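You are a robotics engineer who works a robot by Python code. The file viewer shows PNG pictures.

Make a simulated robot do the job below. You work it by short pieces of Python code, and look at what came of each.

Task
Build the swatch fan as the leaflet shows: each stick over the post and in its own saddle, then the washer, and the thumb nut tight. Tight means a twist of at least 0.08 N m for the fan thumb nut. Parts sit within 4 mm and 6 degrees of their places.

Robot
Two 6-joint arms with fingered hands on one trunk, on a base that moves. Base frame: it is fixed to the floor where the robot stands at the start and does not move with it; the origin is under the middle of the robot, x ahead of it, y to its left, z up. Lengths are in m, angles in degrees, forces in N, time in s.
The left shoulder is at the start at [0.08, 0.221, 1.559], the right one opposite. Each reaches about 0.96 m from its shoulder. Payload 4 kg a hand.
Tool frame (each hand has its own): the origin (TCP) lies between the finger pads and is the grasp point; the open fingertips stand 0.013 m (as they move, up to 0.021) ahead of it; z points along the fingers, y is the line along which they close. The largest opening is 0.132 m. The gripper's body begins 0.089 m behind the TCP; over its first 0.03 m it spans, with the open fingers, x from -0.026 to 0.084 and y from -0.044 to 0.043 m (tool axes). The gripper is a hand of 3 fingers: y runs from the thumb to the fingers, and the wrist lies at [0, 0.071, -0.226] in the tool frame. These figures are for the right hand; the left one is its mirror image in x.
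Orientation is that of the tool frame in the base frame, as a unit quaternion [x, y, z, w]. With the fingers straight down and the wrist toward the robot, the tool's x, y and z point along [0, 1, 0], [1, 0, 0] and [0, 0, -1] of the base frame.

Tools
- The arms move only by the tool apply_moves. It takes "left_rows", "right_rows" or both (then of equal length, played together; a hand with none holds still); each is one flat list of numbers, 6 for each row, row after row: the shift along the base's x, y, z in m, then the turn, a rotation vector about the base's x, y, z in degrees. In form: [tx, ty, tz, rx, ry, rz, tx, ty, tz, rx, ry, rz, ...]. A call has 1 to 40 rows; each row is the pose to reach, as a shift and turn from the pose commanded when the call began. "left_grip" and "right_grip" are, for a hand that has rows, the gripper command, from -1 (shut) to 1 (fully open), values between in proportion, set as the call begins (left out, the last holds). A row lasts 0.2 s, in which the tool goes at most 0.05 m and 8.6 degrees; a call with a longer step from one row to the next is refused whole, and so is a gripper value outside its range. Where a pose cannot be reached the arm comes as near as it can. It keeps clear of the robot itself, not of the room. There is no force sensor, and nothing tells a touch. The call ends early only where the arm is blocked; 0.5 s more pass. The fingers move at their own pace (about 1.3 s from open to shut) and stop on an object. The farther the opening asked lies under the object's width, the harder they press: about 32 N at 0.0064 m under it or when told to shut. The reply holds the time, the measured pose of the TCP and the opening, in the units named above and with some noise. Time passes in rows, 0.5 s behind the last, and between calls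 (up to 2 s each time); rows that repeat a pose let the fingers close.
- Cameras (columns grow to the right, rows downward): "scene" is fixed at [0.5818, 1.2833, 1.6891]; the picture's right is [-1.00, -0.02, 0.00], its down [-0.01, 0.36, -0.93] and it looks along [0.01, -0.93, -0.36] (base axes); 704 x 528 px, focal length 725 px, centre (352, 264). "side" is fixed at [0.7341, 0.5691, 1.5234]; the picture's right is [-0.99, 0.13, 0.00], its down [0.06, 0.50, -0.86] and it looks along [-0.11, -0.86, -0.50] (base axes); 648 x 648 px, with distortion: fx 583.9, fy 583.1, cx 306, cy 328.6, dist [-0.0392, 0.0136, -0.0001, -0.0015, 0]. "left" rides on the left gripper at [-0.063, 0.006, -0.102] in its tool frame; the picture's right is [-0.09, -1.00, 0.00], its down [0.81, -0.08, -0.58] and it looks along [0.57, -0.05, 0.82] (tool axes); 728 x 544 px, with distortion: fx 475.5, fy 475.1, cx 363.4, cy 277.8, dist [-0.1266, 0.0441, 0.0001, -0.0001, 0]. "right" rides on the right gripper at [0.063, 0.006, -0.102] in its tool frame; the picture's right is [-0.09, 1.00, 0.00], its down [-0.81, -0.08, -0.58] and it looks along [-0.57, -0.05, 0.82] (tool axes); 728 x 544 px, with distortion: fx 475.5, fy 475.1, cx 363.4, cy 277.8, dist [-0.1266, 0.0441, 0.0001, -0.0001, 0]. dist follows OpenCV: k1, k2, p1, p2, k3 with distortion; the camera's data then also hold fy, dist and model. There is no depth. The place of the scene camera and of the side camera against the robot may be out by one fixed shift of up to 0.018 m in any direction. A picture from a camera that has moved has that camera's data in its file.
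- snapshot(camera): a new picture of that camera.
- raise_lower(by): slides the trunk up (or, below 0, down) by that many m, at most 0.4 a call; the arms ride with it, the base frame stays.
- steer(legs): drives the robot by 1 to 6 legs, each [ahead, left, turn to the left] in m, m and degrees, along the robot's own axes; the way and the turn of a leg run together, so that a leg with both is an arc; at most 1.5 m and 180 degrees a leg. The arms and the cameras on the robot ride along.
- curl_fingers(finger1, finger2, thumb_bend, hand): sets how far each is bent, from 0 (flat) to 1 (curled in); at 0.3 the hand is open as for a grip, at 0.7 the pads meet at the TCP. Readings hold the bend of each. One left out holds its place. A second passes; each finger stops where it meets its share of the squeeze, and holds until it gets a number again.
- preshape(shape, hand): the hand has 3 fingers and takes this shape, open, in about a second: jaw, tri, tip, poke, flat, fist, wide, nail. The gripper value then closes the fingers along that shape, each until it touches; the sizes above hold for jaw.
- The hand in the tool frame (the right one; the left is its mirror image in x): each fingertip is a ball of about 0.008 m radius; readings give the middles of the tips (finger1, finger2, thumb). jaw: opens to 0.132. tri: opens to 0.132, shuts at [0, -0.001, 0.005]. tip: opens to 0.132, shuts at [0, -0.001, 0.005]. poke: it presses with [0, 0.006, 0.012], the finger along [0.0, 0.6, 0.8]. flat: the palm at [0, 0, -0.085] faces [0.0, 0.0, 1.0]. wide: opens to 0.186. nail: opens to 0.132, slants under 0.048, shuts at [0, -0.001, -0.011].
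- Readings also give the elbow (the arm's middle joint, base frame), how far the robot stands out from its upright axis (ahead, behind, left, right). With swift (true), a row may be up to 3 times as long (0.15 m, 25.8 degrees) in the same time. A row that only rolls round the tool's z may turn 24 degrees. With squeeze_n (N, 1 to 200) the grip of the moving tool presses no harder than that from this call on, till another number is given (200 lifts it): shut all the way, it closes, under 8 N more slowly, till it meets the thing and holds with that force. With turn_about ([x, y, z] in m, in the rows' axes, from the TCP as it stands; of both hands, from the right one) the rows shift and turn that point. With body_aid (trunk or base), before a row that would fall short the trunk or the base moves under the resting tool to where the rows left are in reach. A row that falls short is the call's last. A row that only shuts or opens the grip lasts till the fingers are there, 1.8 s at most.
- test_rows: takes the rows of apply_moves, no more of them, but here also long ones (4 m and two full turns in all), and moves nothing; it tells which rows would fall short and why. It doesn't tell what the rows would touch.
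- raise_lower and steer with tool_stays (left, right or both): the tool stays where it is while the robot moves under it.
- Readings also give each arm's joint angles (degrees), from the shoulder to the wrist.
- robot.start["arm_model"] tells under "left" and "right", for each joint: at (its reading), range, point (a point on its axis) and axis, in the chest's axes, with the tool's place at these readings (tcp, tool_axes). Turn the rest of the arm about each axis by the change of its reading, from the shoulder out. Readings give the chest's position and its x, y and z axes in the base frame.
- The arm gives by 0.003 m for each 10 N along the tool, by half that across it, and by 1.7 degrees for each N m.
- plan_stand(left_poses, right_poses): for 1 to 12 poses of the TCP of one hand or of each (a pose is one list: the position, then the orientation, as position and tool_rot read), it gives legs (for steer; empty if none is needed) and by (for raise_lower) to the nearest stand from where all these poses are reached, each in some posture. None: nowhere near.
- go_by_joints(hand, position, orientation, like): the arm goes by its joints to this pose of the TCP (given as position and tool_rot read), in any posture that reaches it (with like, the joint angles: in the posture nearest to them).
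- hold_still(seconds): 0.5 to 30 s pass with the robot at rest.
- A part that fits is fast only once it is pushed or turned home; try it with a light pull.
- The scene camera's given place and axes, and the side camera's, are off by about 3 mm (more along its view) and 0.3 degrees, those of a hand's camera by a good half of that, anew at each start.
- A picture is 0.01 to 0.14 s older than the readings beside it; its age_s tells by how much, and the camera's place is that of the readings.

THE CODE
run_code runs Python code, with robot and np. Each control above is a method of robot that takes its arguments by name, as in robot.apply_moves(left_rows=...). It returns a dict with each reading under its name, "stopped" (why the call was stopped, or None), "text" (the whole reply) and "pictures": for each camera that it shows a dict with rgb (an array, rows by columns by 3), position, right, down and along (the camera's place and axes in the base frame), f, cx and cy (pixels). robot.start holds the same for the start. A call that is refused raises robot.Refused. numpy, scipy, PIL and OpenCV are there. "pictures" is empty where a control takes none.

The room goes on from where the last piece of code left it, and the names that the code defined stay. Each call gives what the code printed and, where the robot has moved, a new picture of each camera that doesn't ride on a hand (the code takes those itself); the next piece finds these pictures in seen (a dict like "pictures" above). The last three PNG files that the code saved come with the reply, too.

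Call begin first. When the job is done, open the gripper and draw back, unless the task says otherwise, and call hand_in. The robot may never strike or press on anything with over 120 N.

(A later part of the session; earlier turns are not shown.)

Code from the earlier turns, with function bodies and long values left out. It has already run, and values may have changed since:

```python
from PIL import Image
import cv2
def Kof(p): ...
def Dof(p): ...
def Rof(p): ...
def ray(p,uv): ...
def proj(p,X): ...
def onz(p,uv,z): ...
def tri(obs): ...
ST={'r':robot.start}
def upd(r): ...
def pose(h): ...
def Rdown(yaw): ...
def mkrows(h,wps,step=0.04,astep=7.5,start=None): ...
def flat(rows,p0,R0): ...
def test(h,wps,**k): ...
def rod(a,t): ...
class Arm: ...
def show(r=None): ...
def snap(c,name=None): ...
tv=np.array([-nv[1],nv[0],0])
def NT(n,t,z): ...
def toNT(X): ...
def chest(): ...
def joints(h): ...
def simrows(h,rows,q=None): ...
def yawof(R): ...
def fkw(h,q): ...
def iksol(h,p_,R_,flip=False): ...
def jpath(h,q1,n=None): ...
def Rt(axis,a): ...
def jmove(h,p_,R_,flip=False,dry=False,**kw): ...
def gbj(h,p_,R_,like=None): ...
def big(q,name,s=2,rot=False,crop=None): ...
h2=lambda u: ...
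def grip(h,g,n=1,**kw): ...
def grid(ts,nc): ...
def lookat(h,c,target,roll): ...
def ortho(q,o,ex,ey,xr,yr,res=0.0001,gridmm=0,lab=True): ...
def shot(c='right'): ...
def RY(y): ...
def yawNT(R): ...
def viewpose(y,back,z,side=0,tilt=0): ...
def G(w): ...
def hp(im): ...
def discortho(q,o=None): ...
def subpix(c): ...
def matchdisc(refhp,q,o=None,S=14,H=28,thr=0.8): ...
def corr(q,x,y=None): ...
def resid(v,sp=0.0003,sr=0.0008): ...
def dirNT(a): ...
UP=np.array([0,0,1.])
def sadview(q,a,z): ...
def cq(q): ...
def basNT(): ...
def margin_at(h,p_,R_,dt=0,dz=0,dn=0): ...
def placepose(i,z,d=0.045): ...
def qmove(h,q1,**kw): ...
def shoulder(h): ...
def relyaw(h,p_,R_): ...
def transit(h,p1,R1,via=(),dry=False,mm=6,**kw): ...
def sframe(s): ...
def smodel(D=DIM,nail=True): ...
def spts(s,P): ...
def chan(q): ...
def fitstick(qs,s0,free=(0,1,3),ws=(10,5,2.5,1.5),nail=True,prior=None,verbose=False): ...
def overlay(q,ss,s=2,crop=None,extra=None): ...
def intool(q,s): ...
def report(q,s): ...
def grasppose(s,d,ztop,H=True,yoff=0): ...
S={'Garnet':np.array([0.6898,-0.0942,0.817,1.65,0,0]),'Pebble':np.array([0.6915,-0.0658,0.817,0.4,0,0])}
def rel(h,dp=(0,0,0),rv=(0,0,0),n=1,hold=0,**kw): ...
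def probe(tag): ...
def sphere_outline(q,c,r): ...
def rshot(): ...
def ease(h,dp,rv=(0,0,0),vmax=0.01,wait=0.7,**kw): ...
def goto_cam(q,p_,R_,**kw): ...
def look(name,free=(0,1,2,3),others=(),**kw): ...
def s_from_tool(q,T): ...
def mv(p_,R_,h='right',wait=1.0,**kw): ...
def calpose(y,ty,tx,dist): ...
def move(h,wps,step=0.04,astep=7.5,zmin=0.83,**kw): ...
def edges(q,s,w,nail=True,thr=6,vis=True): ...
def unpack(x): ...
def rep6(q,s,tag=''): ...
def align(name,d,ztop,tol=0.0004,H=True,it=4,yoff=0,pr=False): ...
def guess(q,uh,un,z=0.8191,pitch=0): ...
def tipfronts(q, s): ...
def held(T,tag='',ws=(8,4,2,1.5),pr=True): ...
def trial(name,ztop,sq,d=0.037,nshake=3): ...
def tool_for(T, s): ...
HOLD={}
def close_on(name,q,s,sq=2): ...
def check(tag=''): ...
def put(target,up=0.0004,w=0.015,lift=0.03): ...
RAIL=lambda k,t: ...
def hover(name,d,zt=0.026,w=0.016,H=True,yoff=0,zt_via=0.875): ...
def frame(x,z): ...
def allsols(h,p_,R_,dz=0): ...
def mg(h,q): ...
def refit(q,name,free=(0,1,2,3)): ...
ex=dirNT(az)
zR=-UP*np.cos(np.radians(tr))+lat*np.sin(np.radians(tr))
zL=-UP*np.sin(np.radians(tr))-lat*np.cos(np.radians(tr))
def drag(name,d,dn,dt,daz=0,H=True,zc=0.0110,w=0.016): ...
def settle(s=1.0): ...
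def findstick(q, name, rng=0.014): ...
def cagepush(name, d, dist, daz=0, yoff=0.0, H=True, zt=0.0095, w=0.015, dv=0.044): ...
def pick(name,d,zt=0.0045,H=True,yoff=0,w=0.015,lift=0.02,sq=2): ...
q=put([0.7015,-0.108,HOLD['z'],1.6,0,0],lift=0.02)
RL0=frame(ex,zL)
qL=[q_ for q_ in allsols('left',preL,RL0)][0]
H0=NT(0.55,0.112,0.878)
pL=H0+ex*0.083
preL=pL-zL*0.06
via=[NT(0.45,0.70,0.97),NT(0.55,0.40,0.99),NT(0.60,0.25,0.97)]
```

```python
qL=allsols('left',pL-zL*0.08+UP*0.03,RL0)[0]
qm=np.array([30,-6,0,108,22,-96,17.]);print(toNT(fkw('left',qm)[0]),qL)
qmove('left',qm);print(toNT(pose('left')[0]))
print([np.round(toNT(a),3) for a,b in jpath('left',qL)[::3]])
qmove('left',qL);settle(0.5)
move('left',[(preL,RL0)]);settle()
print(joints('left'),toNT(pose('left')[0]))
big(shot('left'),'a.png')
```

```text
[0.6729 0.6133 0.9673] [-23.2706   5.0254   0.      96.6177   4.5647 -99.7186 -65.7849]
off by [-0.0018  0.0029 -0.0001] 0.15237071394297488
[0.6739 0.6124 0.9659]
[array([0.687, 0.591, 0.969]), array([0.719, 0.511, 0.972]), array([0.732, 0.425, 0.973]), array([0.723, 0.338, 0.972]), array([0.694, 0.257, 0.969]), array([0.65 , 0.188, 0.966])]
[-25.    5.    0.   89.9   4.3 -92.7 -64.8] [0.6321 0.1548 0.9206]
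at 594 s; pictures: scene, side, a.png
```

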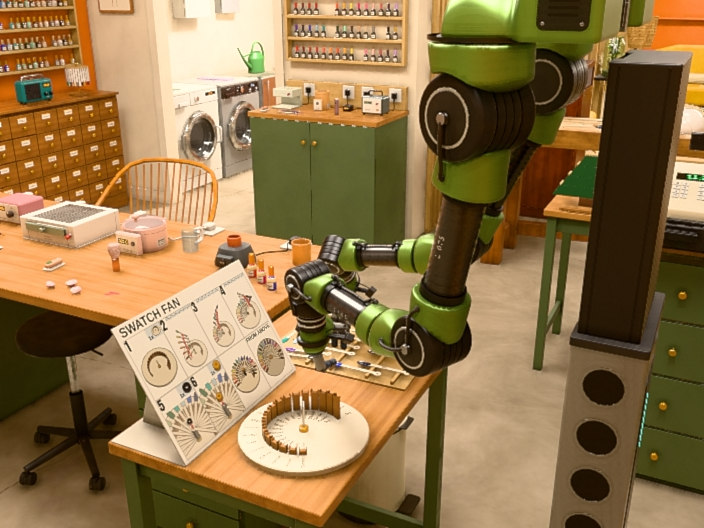

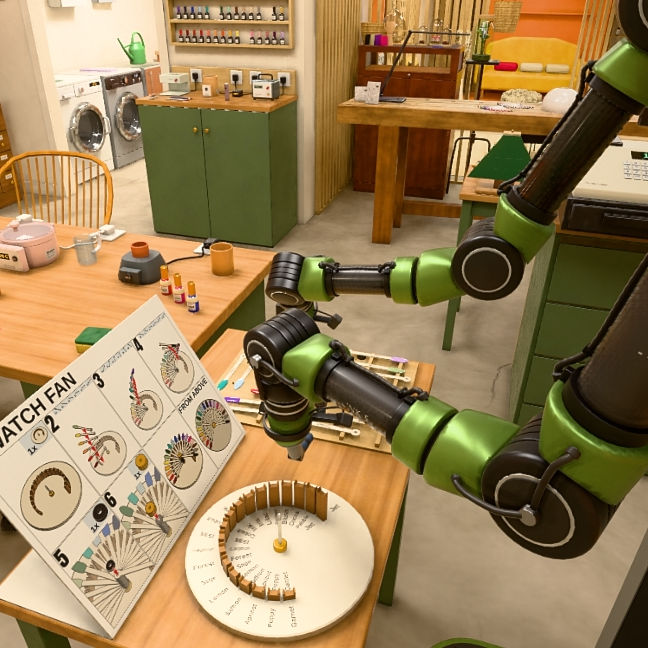

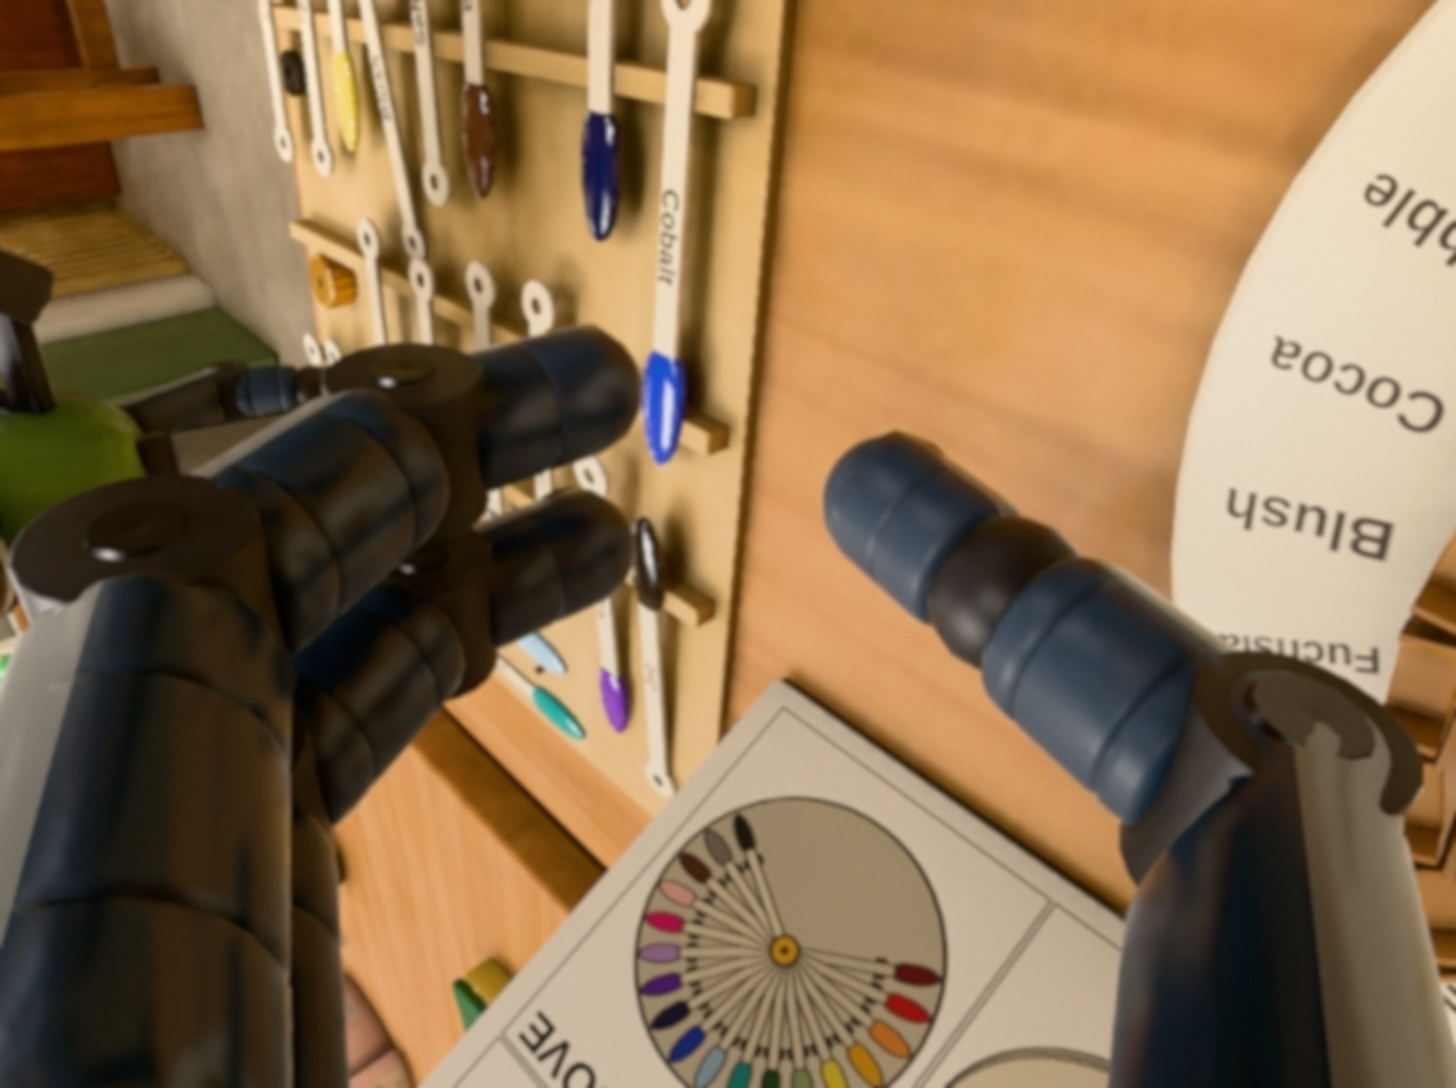

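```python
RR0=frame(-ex,zR);pR0=H0+ex*0.034-zR*0.005
print(transit('right',pR0,RR0,via=[NT(0.70,-0.10,0.87),NT(0.60,0.04,0.878)],dry=True))
q,s=pick('Garnet',0.034,zt=0.0042,lift=0.025)
mv(pR0,RR0,via=[NT(0.70,-0.10,0.87),NT(0.60,0.04,0.878)])
q,s=check('there');print(s)
Image.fromarray(overlay(q,[s])).save('a.png');ql=shot('left');Image.fromarray(overlay(ql,[s])).save('b.png')
```

```text
turn -5 tilt 0.0 margin 25.108414900742588
25.108414900742588
aligned [ 0.7023 -0.1073  0.8197  2.5614  0.    ] hole in tool mm [34.3 -0.1  3.7] mid y,z [-0.18  3.67] yaw -0.07 pitch 0.07
closed mad0.23 t 607.2 w 0.0056 hole [34.3 -0.4  3.3] mid [0.6 3.2] yaw 1.6 pitch 0.2 roll -1.3 [ 11.8  11.7 -11.7]
hole in tool mm [34.4 -0.4  3.1] mid y,z [0.59 3.03] yaw 1.64 pitch 0.07
lifted mad0.35 t 609.6 w 0.0056 hole [34.3 -0.4  3.4] mid [0.6 3.2] yaw 1.6 pitch 0.3 roll -0.8 [ 11.8  11.7 -11.7]
off by [-0.0011  0.0022  0.0022] 0.4581909385839524
there mad0.27 t 613.2 w 0.0056 hole [34.4  0.1  3. ] mid [0.8 3.4] yaw 1.2 pitch -0.7 roll -3.3 [ 11.8  11.7 -11.7]
[ 0.548   0.1126  0.8816  1.1504  0.4389 42.11  ]
at 613 s; pictures: scene, side, a.png, b.png
```

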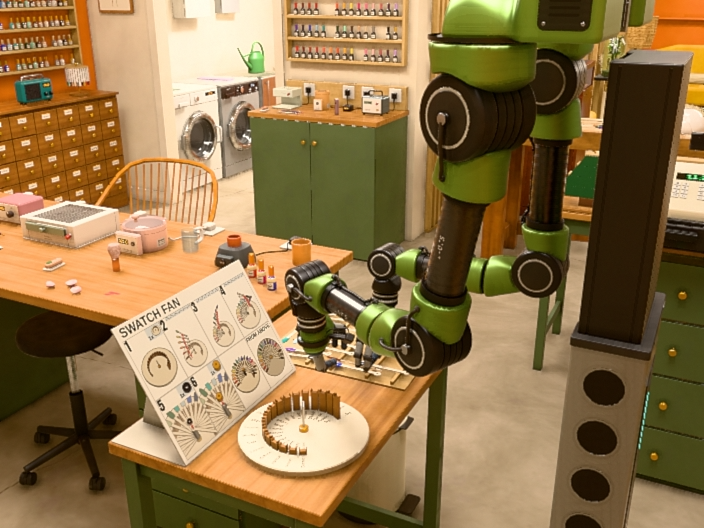

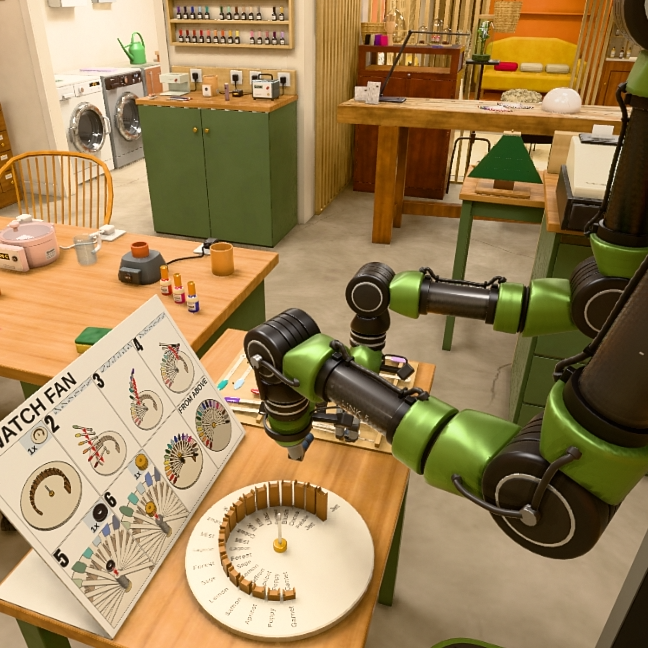

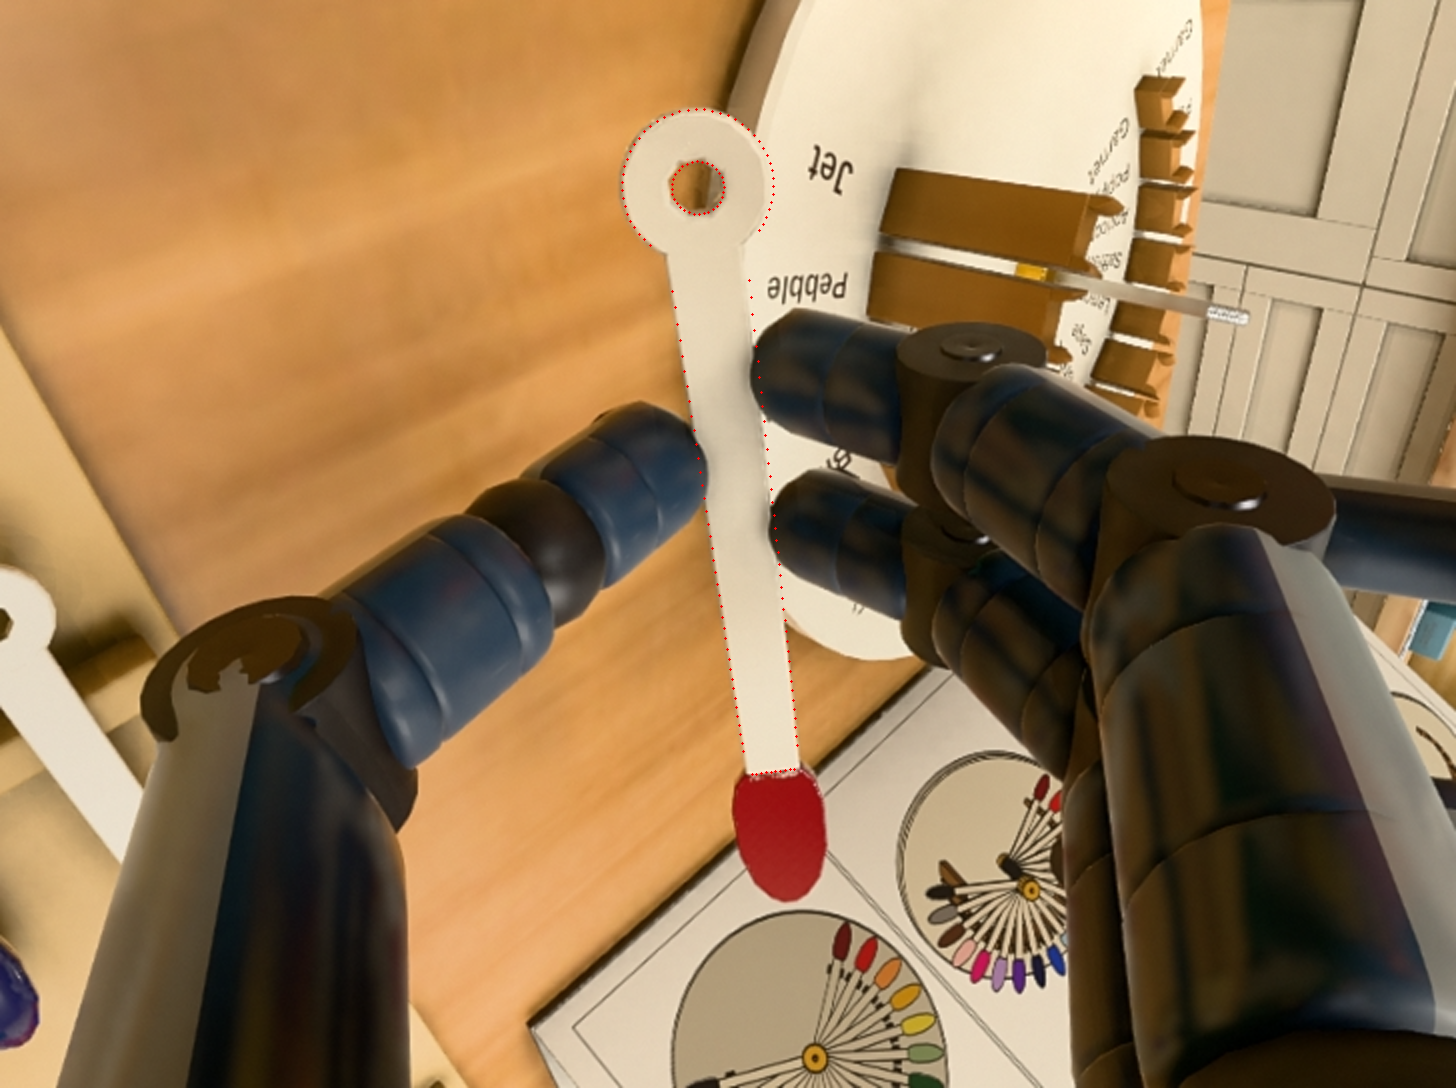

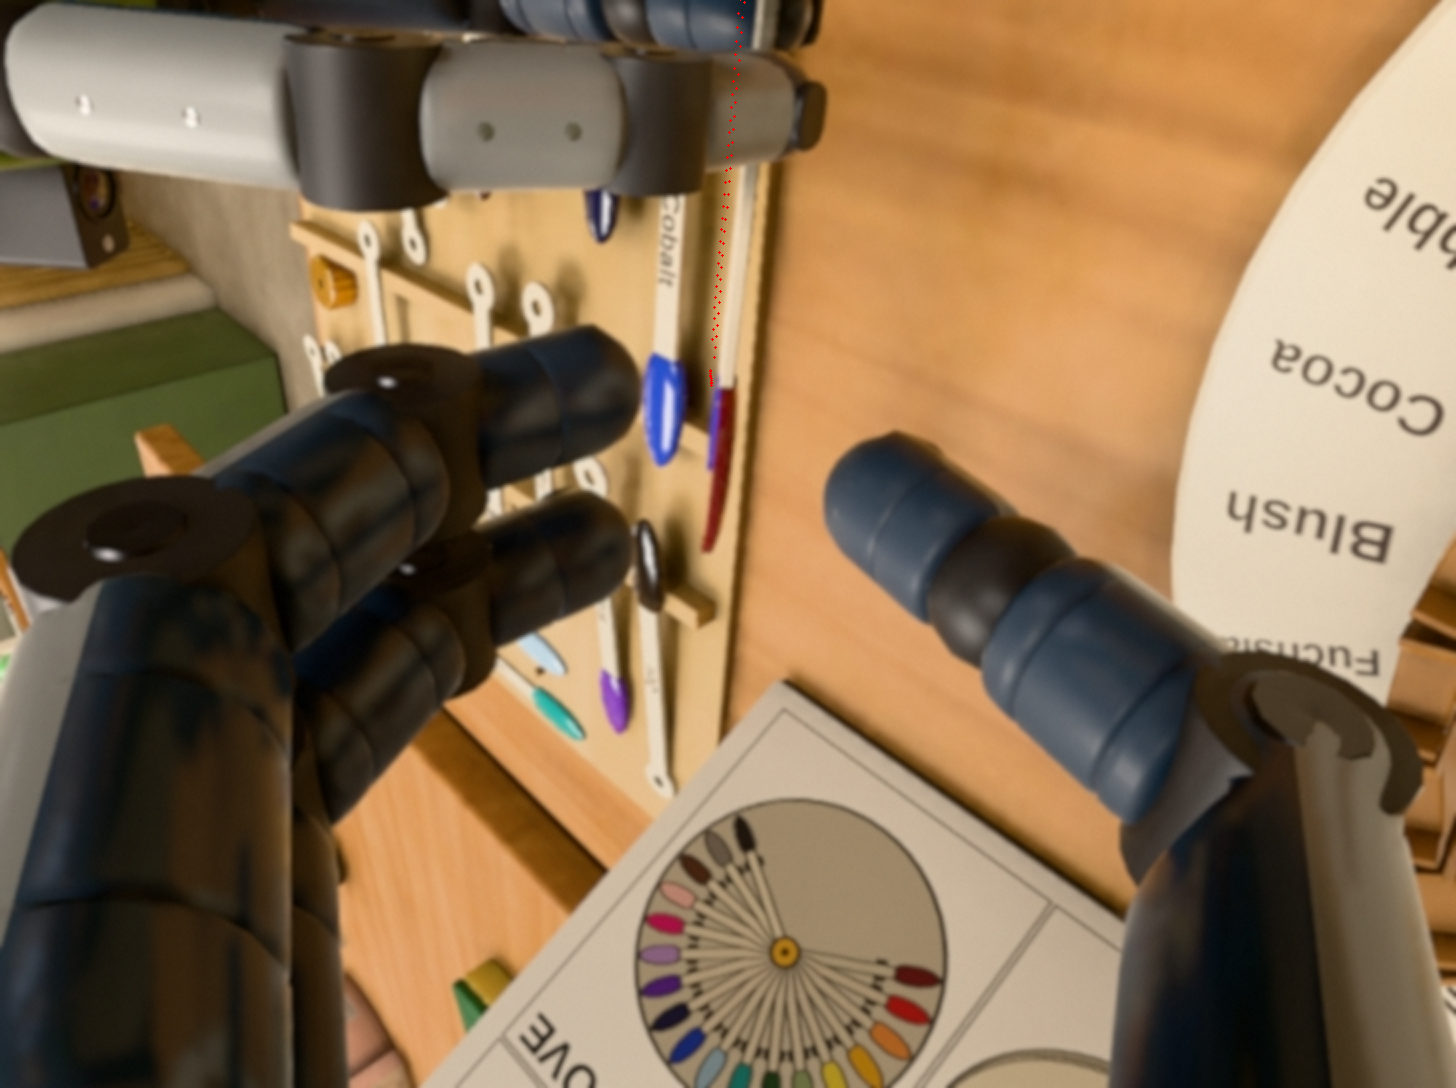

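```python
def left_target(s,d=0.083,back=0):
    o,e1,e2,e3=sframe(s);c_=o+e1*d-e3*0.0012
    R=frame(e1,zL);return c_-R.apply([0,0,0.0045+back]),R
def lgo(p_,R_,**k):
    p0,R0=pose('left');return ease('left',p_-p0,np.degrees((R_*R0.inv()).as_rotvec()),**k)
lgo(*left_target(s,back=0.018));q=rshot();s=s_from_tool(q,HOLD['T6']);ql=shot('left')
lgo(*left_target(s,back=0.0));q=rshot();s=s_from_tool(q,HOLD['T6']);ql=shot('left')
pl_,Rl_=pose('left');tipsw=pl_+Rl_.apply(np.array(ST['r']['left_fingertips']))
o,e1,e2,e3=sframe(s);print('left tips in stick frame',((tipsw-o)@np.array([e1,e2,e3]).T*1000).round(1))
Image.fromarray(overlay(q,[s],extra=np.vstack([sphere_outline(q,c_,0.008) for c_ in tipsw]))).save('a.png');Image.fromarray(overlay(ql,[s])).save('b.png')
```

```text
left tips in stick frame [[ 70.2  -0.2  16.3]
 [ 94.7  -0.   16.9]
 [ 82.4   3.3 -24.1]]
at 618 s; pictures: scene, side, a.png, b.png
```

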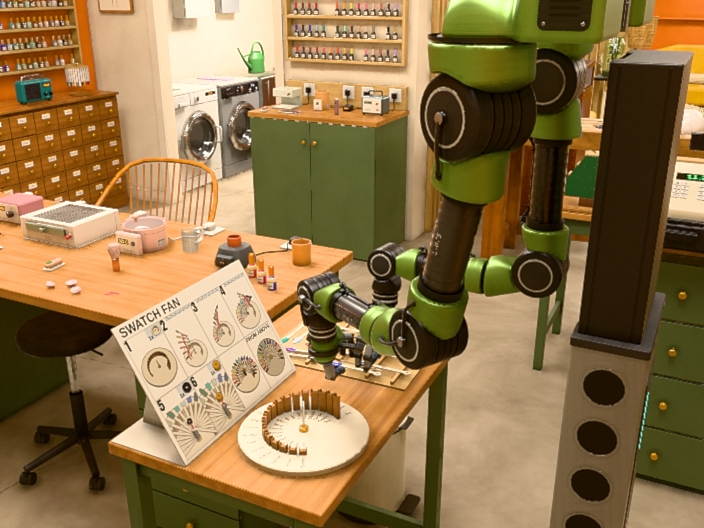

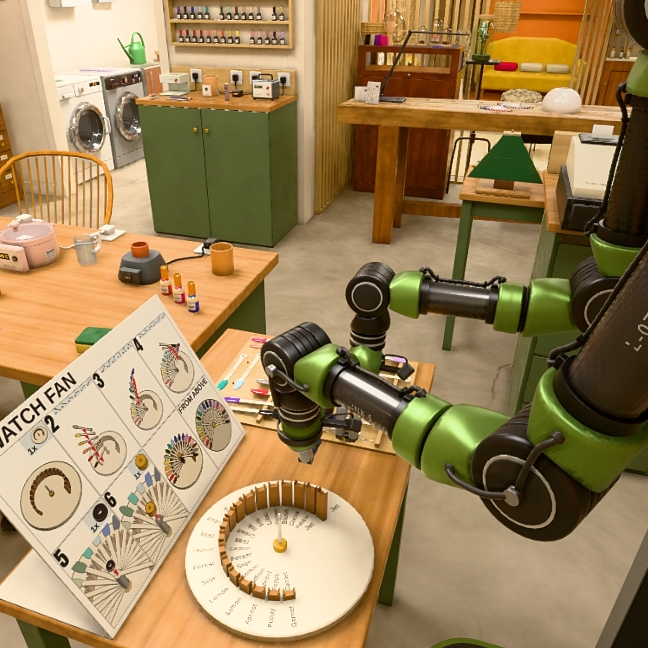

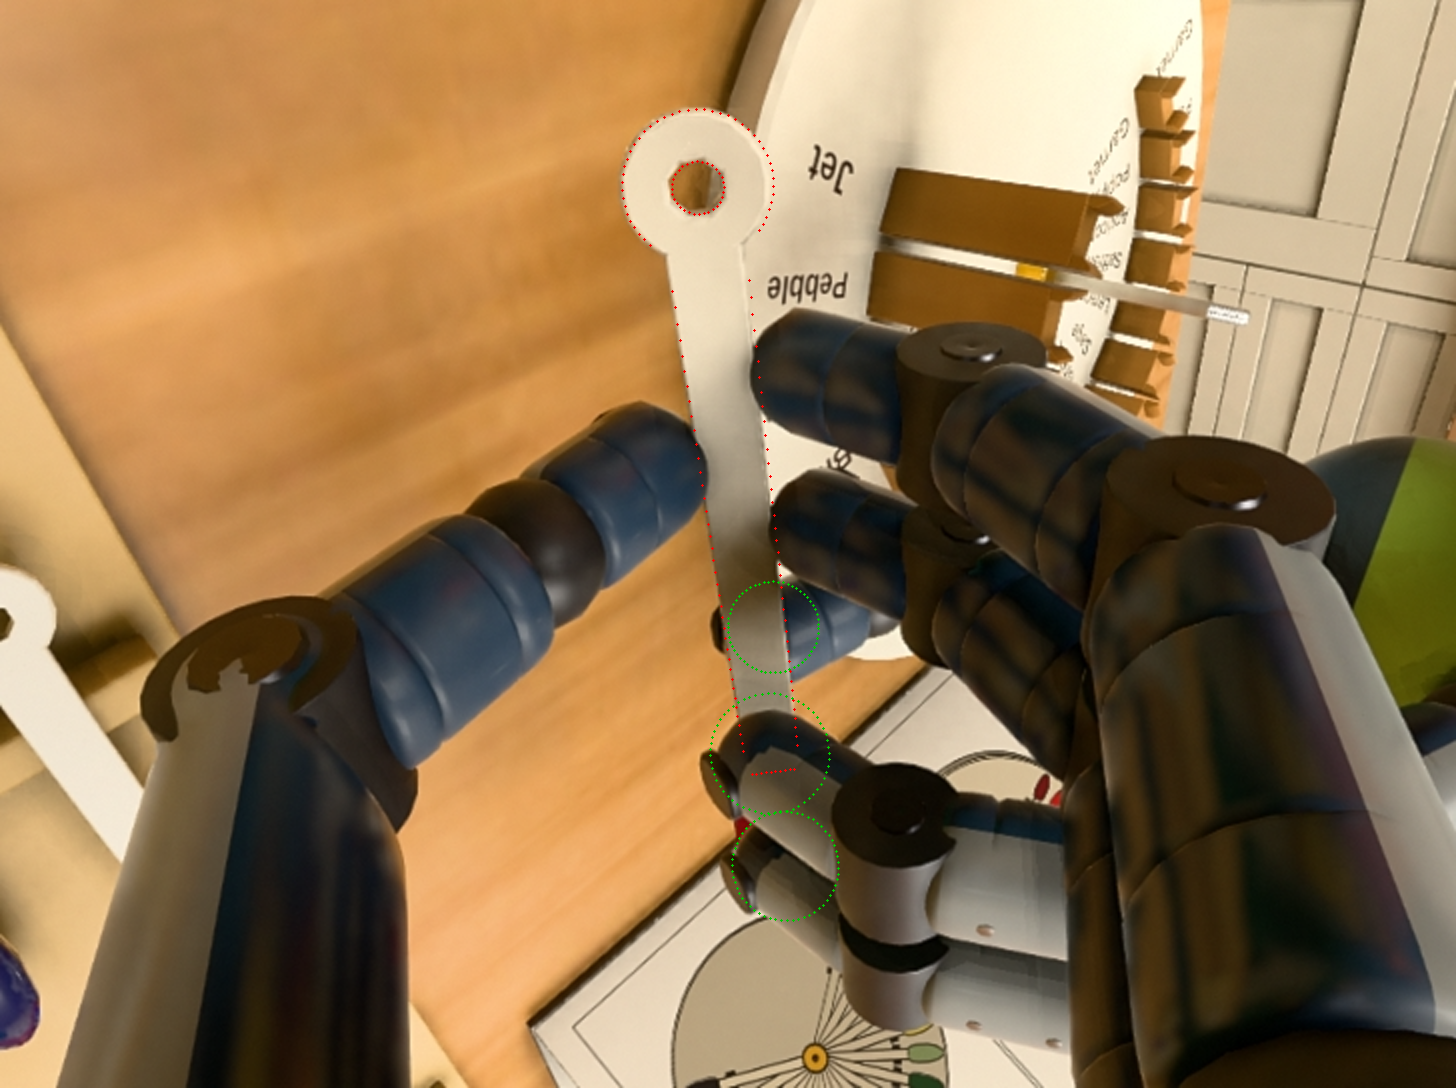

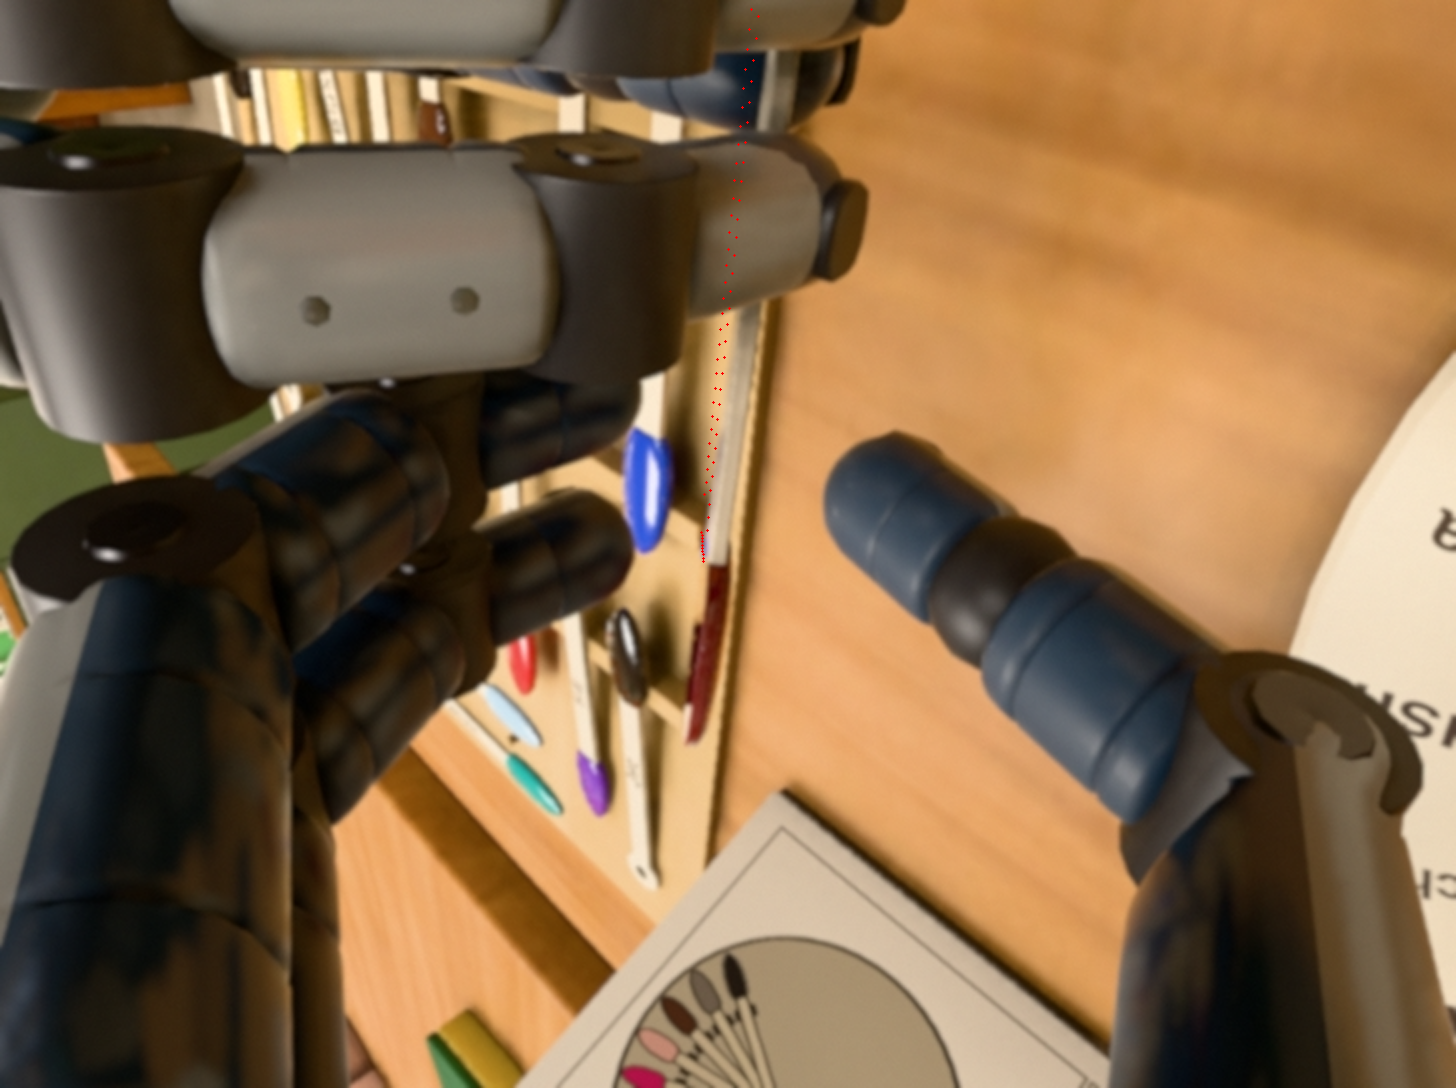

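```python
grip('left',G(0.007),n=3,squeeze_n=3);settle(0.7);print(ST['r']['left_gripper_width'],ST['r']['left_fingertips'])
ql=shot('left');q=rshot()
Image.fromarray(np.hstack([cv2.resize(ql['rgb'][100:400,250:500],None,fx=3,fy=3,interpolation=cv2.INTER_CUBIC),cv2.resize(q['rgb'][200:500,250:500],None,fx=3,fy=3,interpolation=cv2.INTER_CUBIC)])).save('a.png')
```

```text
0.0076 [[-0.0114, 0.0126, 0.0057], [0.0119, 0.0123, 0.0051], [-0.0004, -0.0128, 0.0045]]
at 620 s; pictures: scene, side, a.png
```

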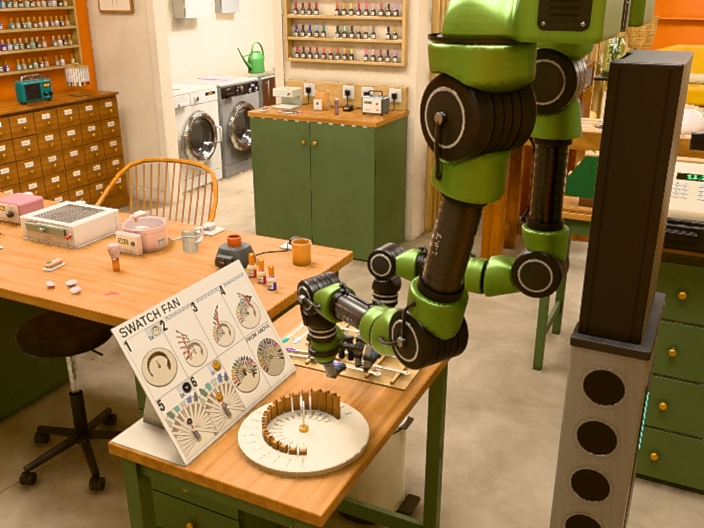

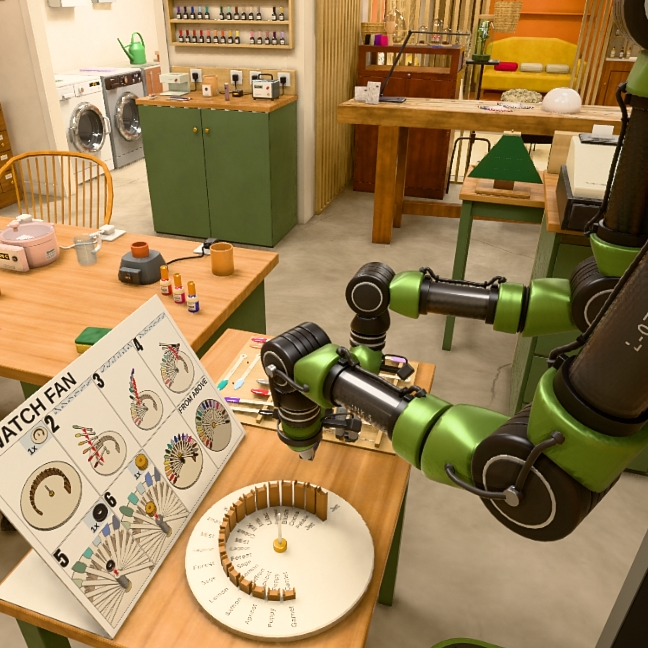

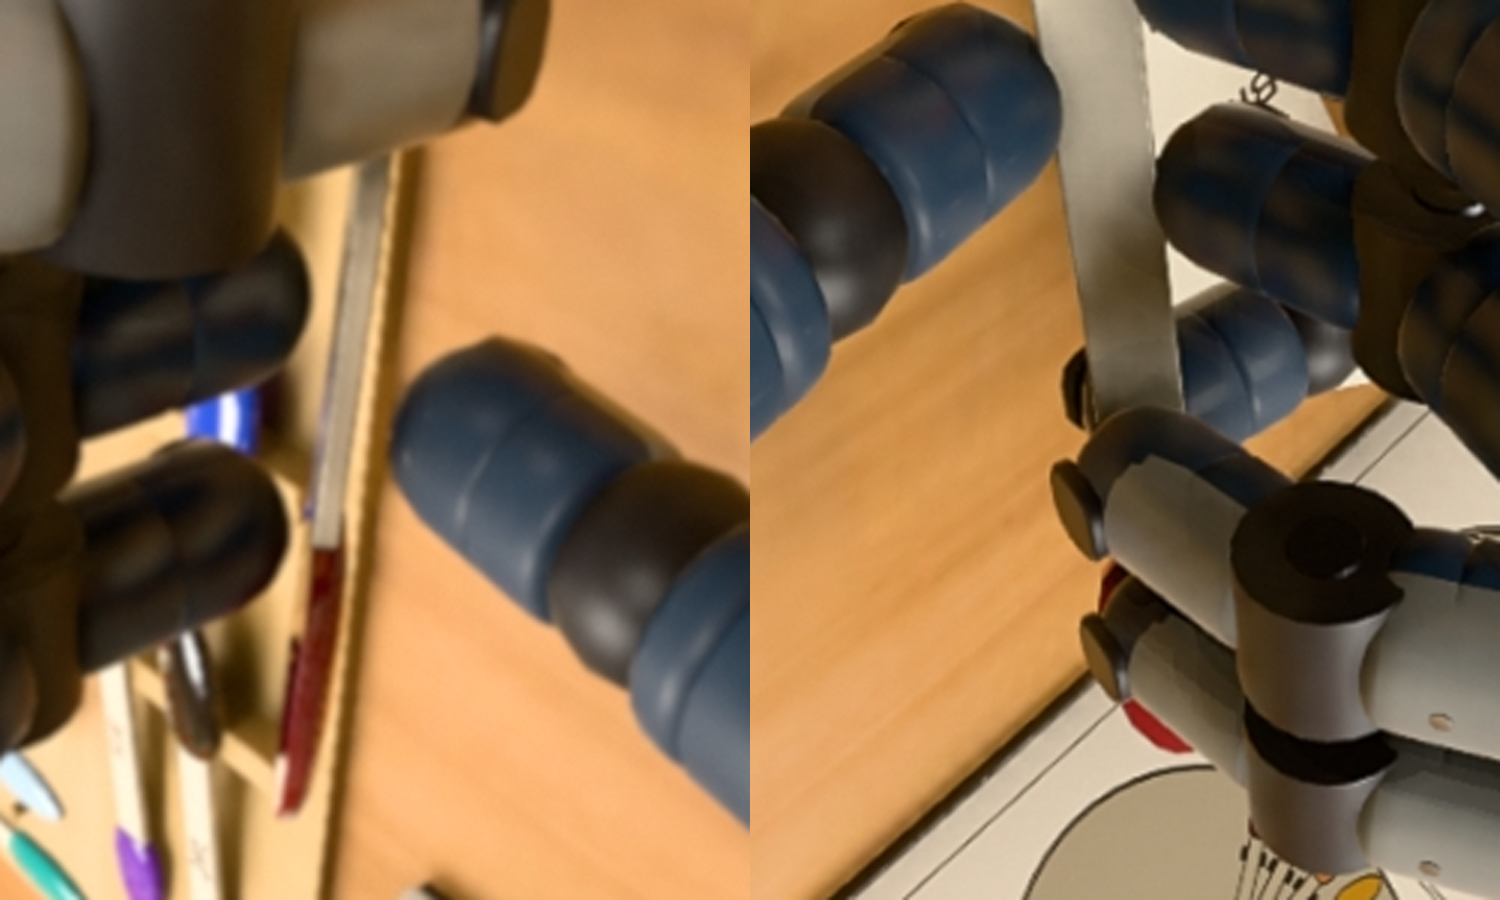

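```python
grip('left',-1,squeeze_n=3);settle(1.0);print(ST['r']['left_gripper_width'],ST['r']['left_fingertips'],ST['r']['right_fingertips'])
ql=shot('left');q=rshot()
Image.fromarray(np.hstack([cv2.resize(ql['rgb'][50:450,250:500],None,fx=3,fy=3,interpolation=cv2.INTER_CUBIC),cv2.resize(q['rgb'][50:450,250:500],None,fx=3,fy=3,interpolation=cv2.INTER_CUBIC)])).save('a.png')
```

```text
0.0001 [[-0.0123, 0.0083, 0.005], [0.0115, 0.0083, 0.0059], [-0.0001, -0.0074, 0.0053]] [[0.0113, 0.0118, 0.0064], [-0.0119, 0.0117, 0.0054], [0.0006, -0.0117, 0.0038]]
at 622 s; pictures: scene, side, a.png
```

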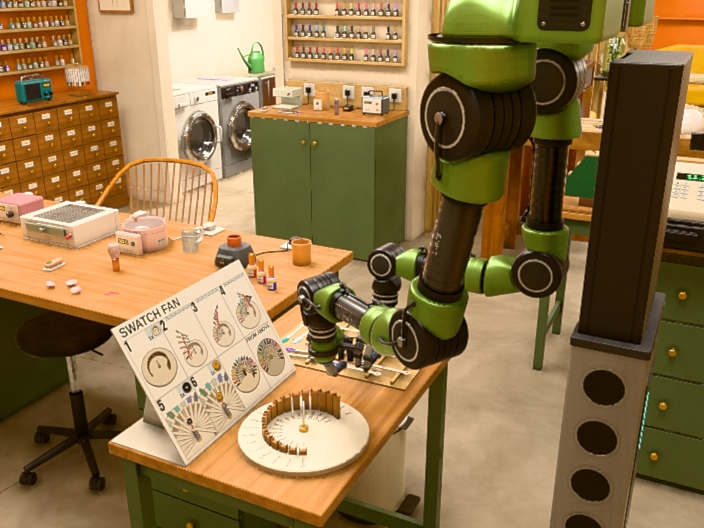

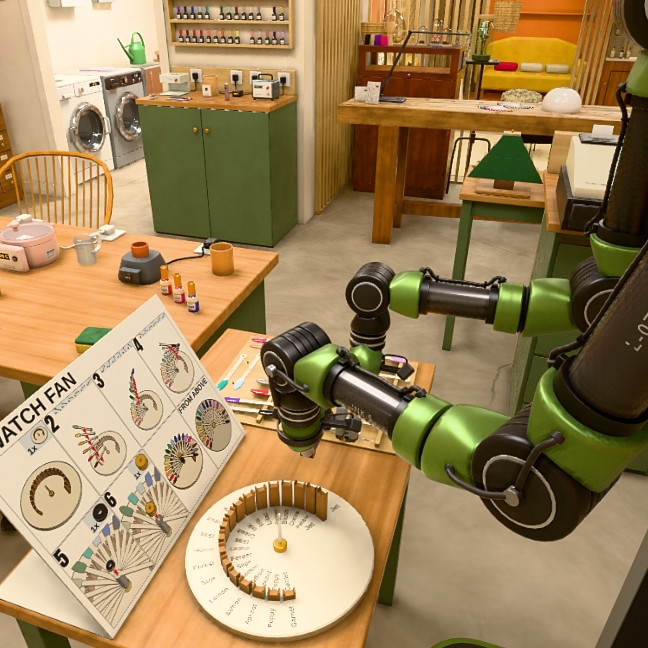

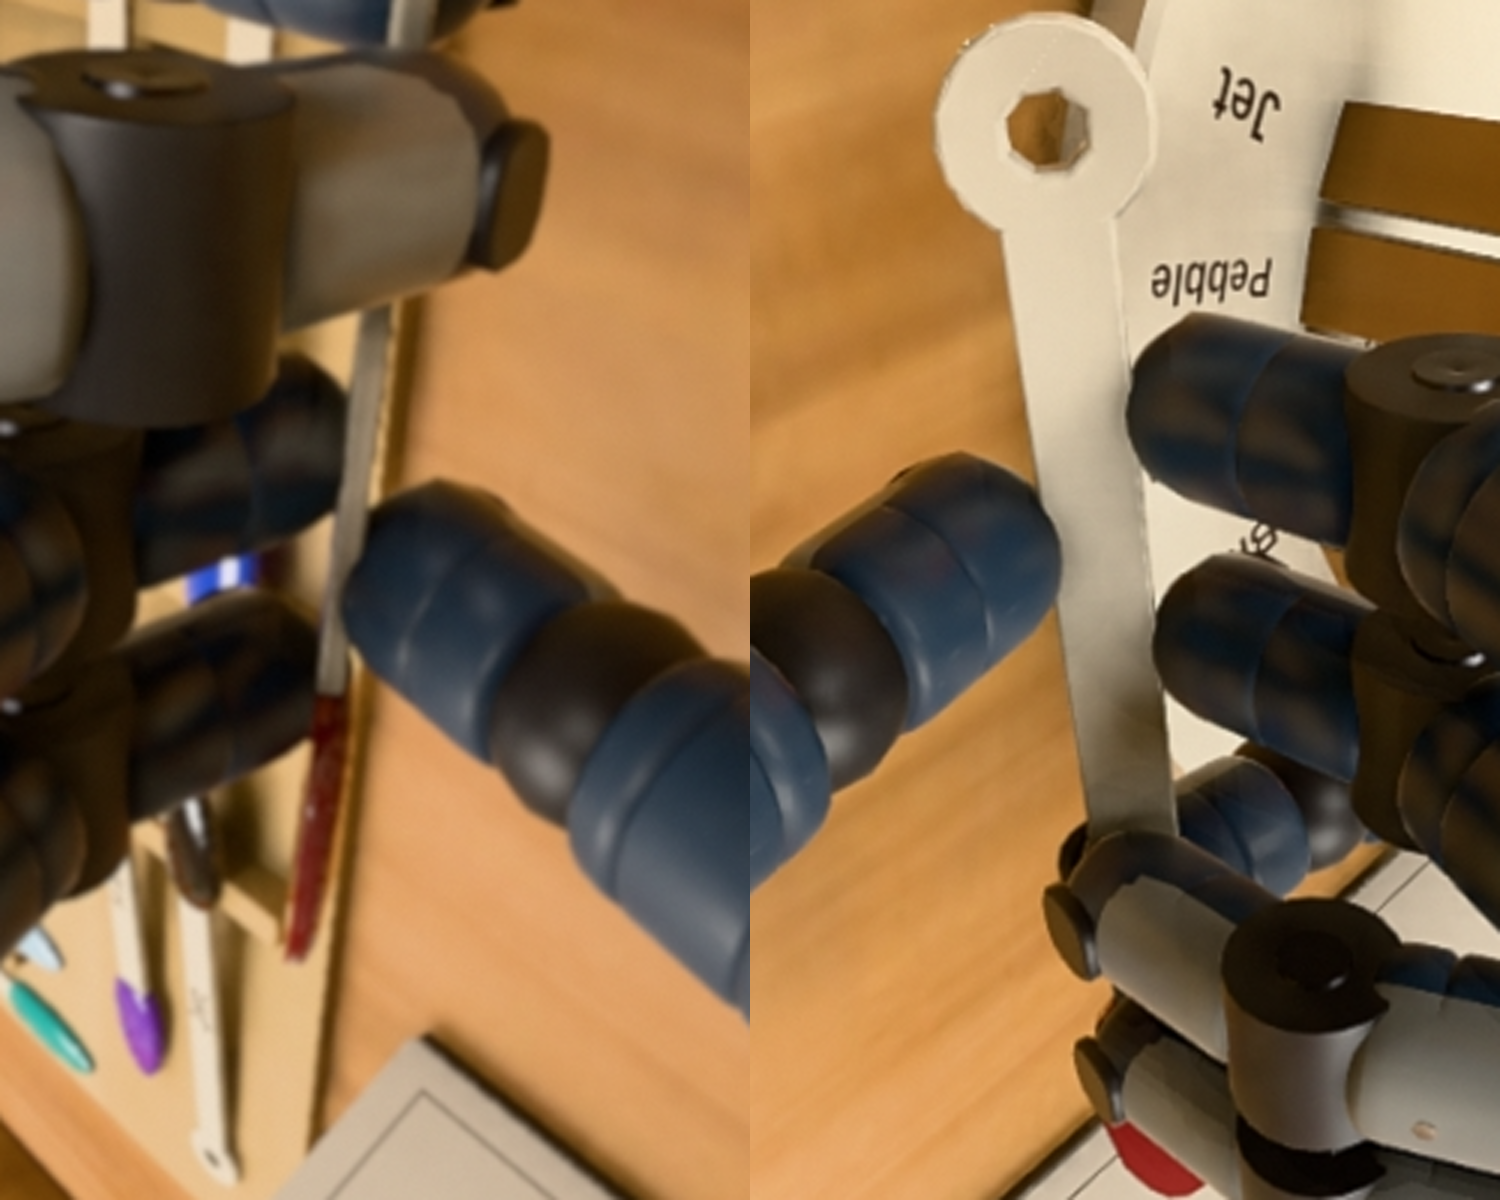

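```python
q=rshot();sH=s_from_tool(q,HOLD['T6'])
grip('right',G(0.018),n=3);settle(0.7);q1=rshot()
ease('right',-zR*0.03);q2=rshot()
s1,i=fitstick(q1,sH,free=(0,1,2),ws=(8,4,2),nail=False);print(s1-sH,i)
pl_,Rl_=pose('left');o,e1,e2,e3=sframe(s1);TL=(Rl_.inv().apply(o-pl_),Rl_.inv().apply(e1),Rl_.inv().apply(e3));print(TL)
Image.fromarray(overlay(q2,[s1])).save('a.png');big(shot('left'),'b.png')
```

```text
[0.0001 0.0019 0.0009 0.     0.     0.    ] {'n': [22, 31, 10, 0], 'med': [0.16, 0.48, -1.58, None], 'mad': 0.61}
(array([-0.0821,  0.0026,  0.004 ]), array([1.    , 0.0024, 0.0006]), array([-0.0023,  0.9987, -0.051 ]))
at 627 s; pictures: scene, side, a.png, b.png
```

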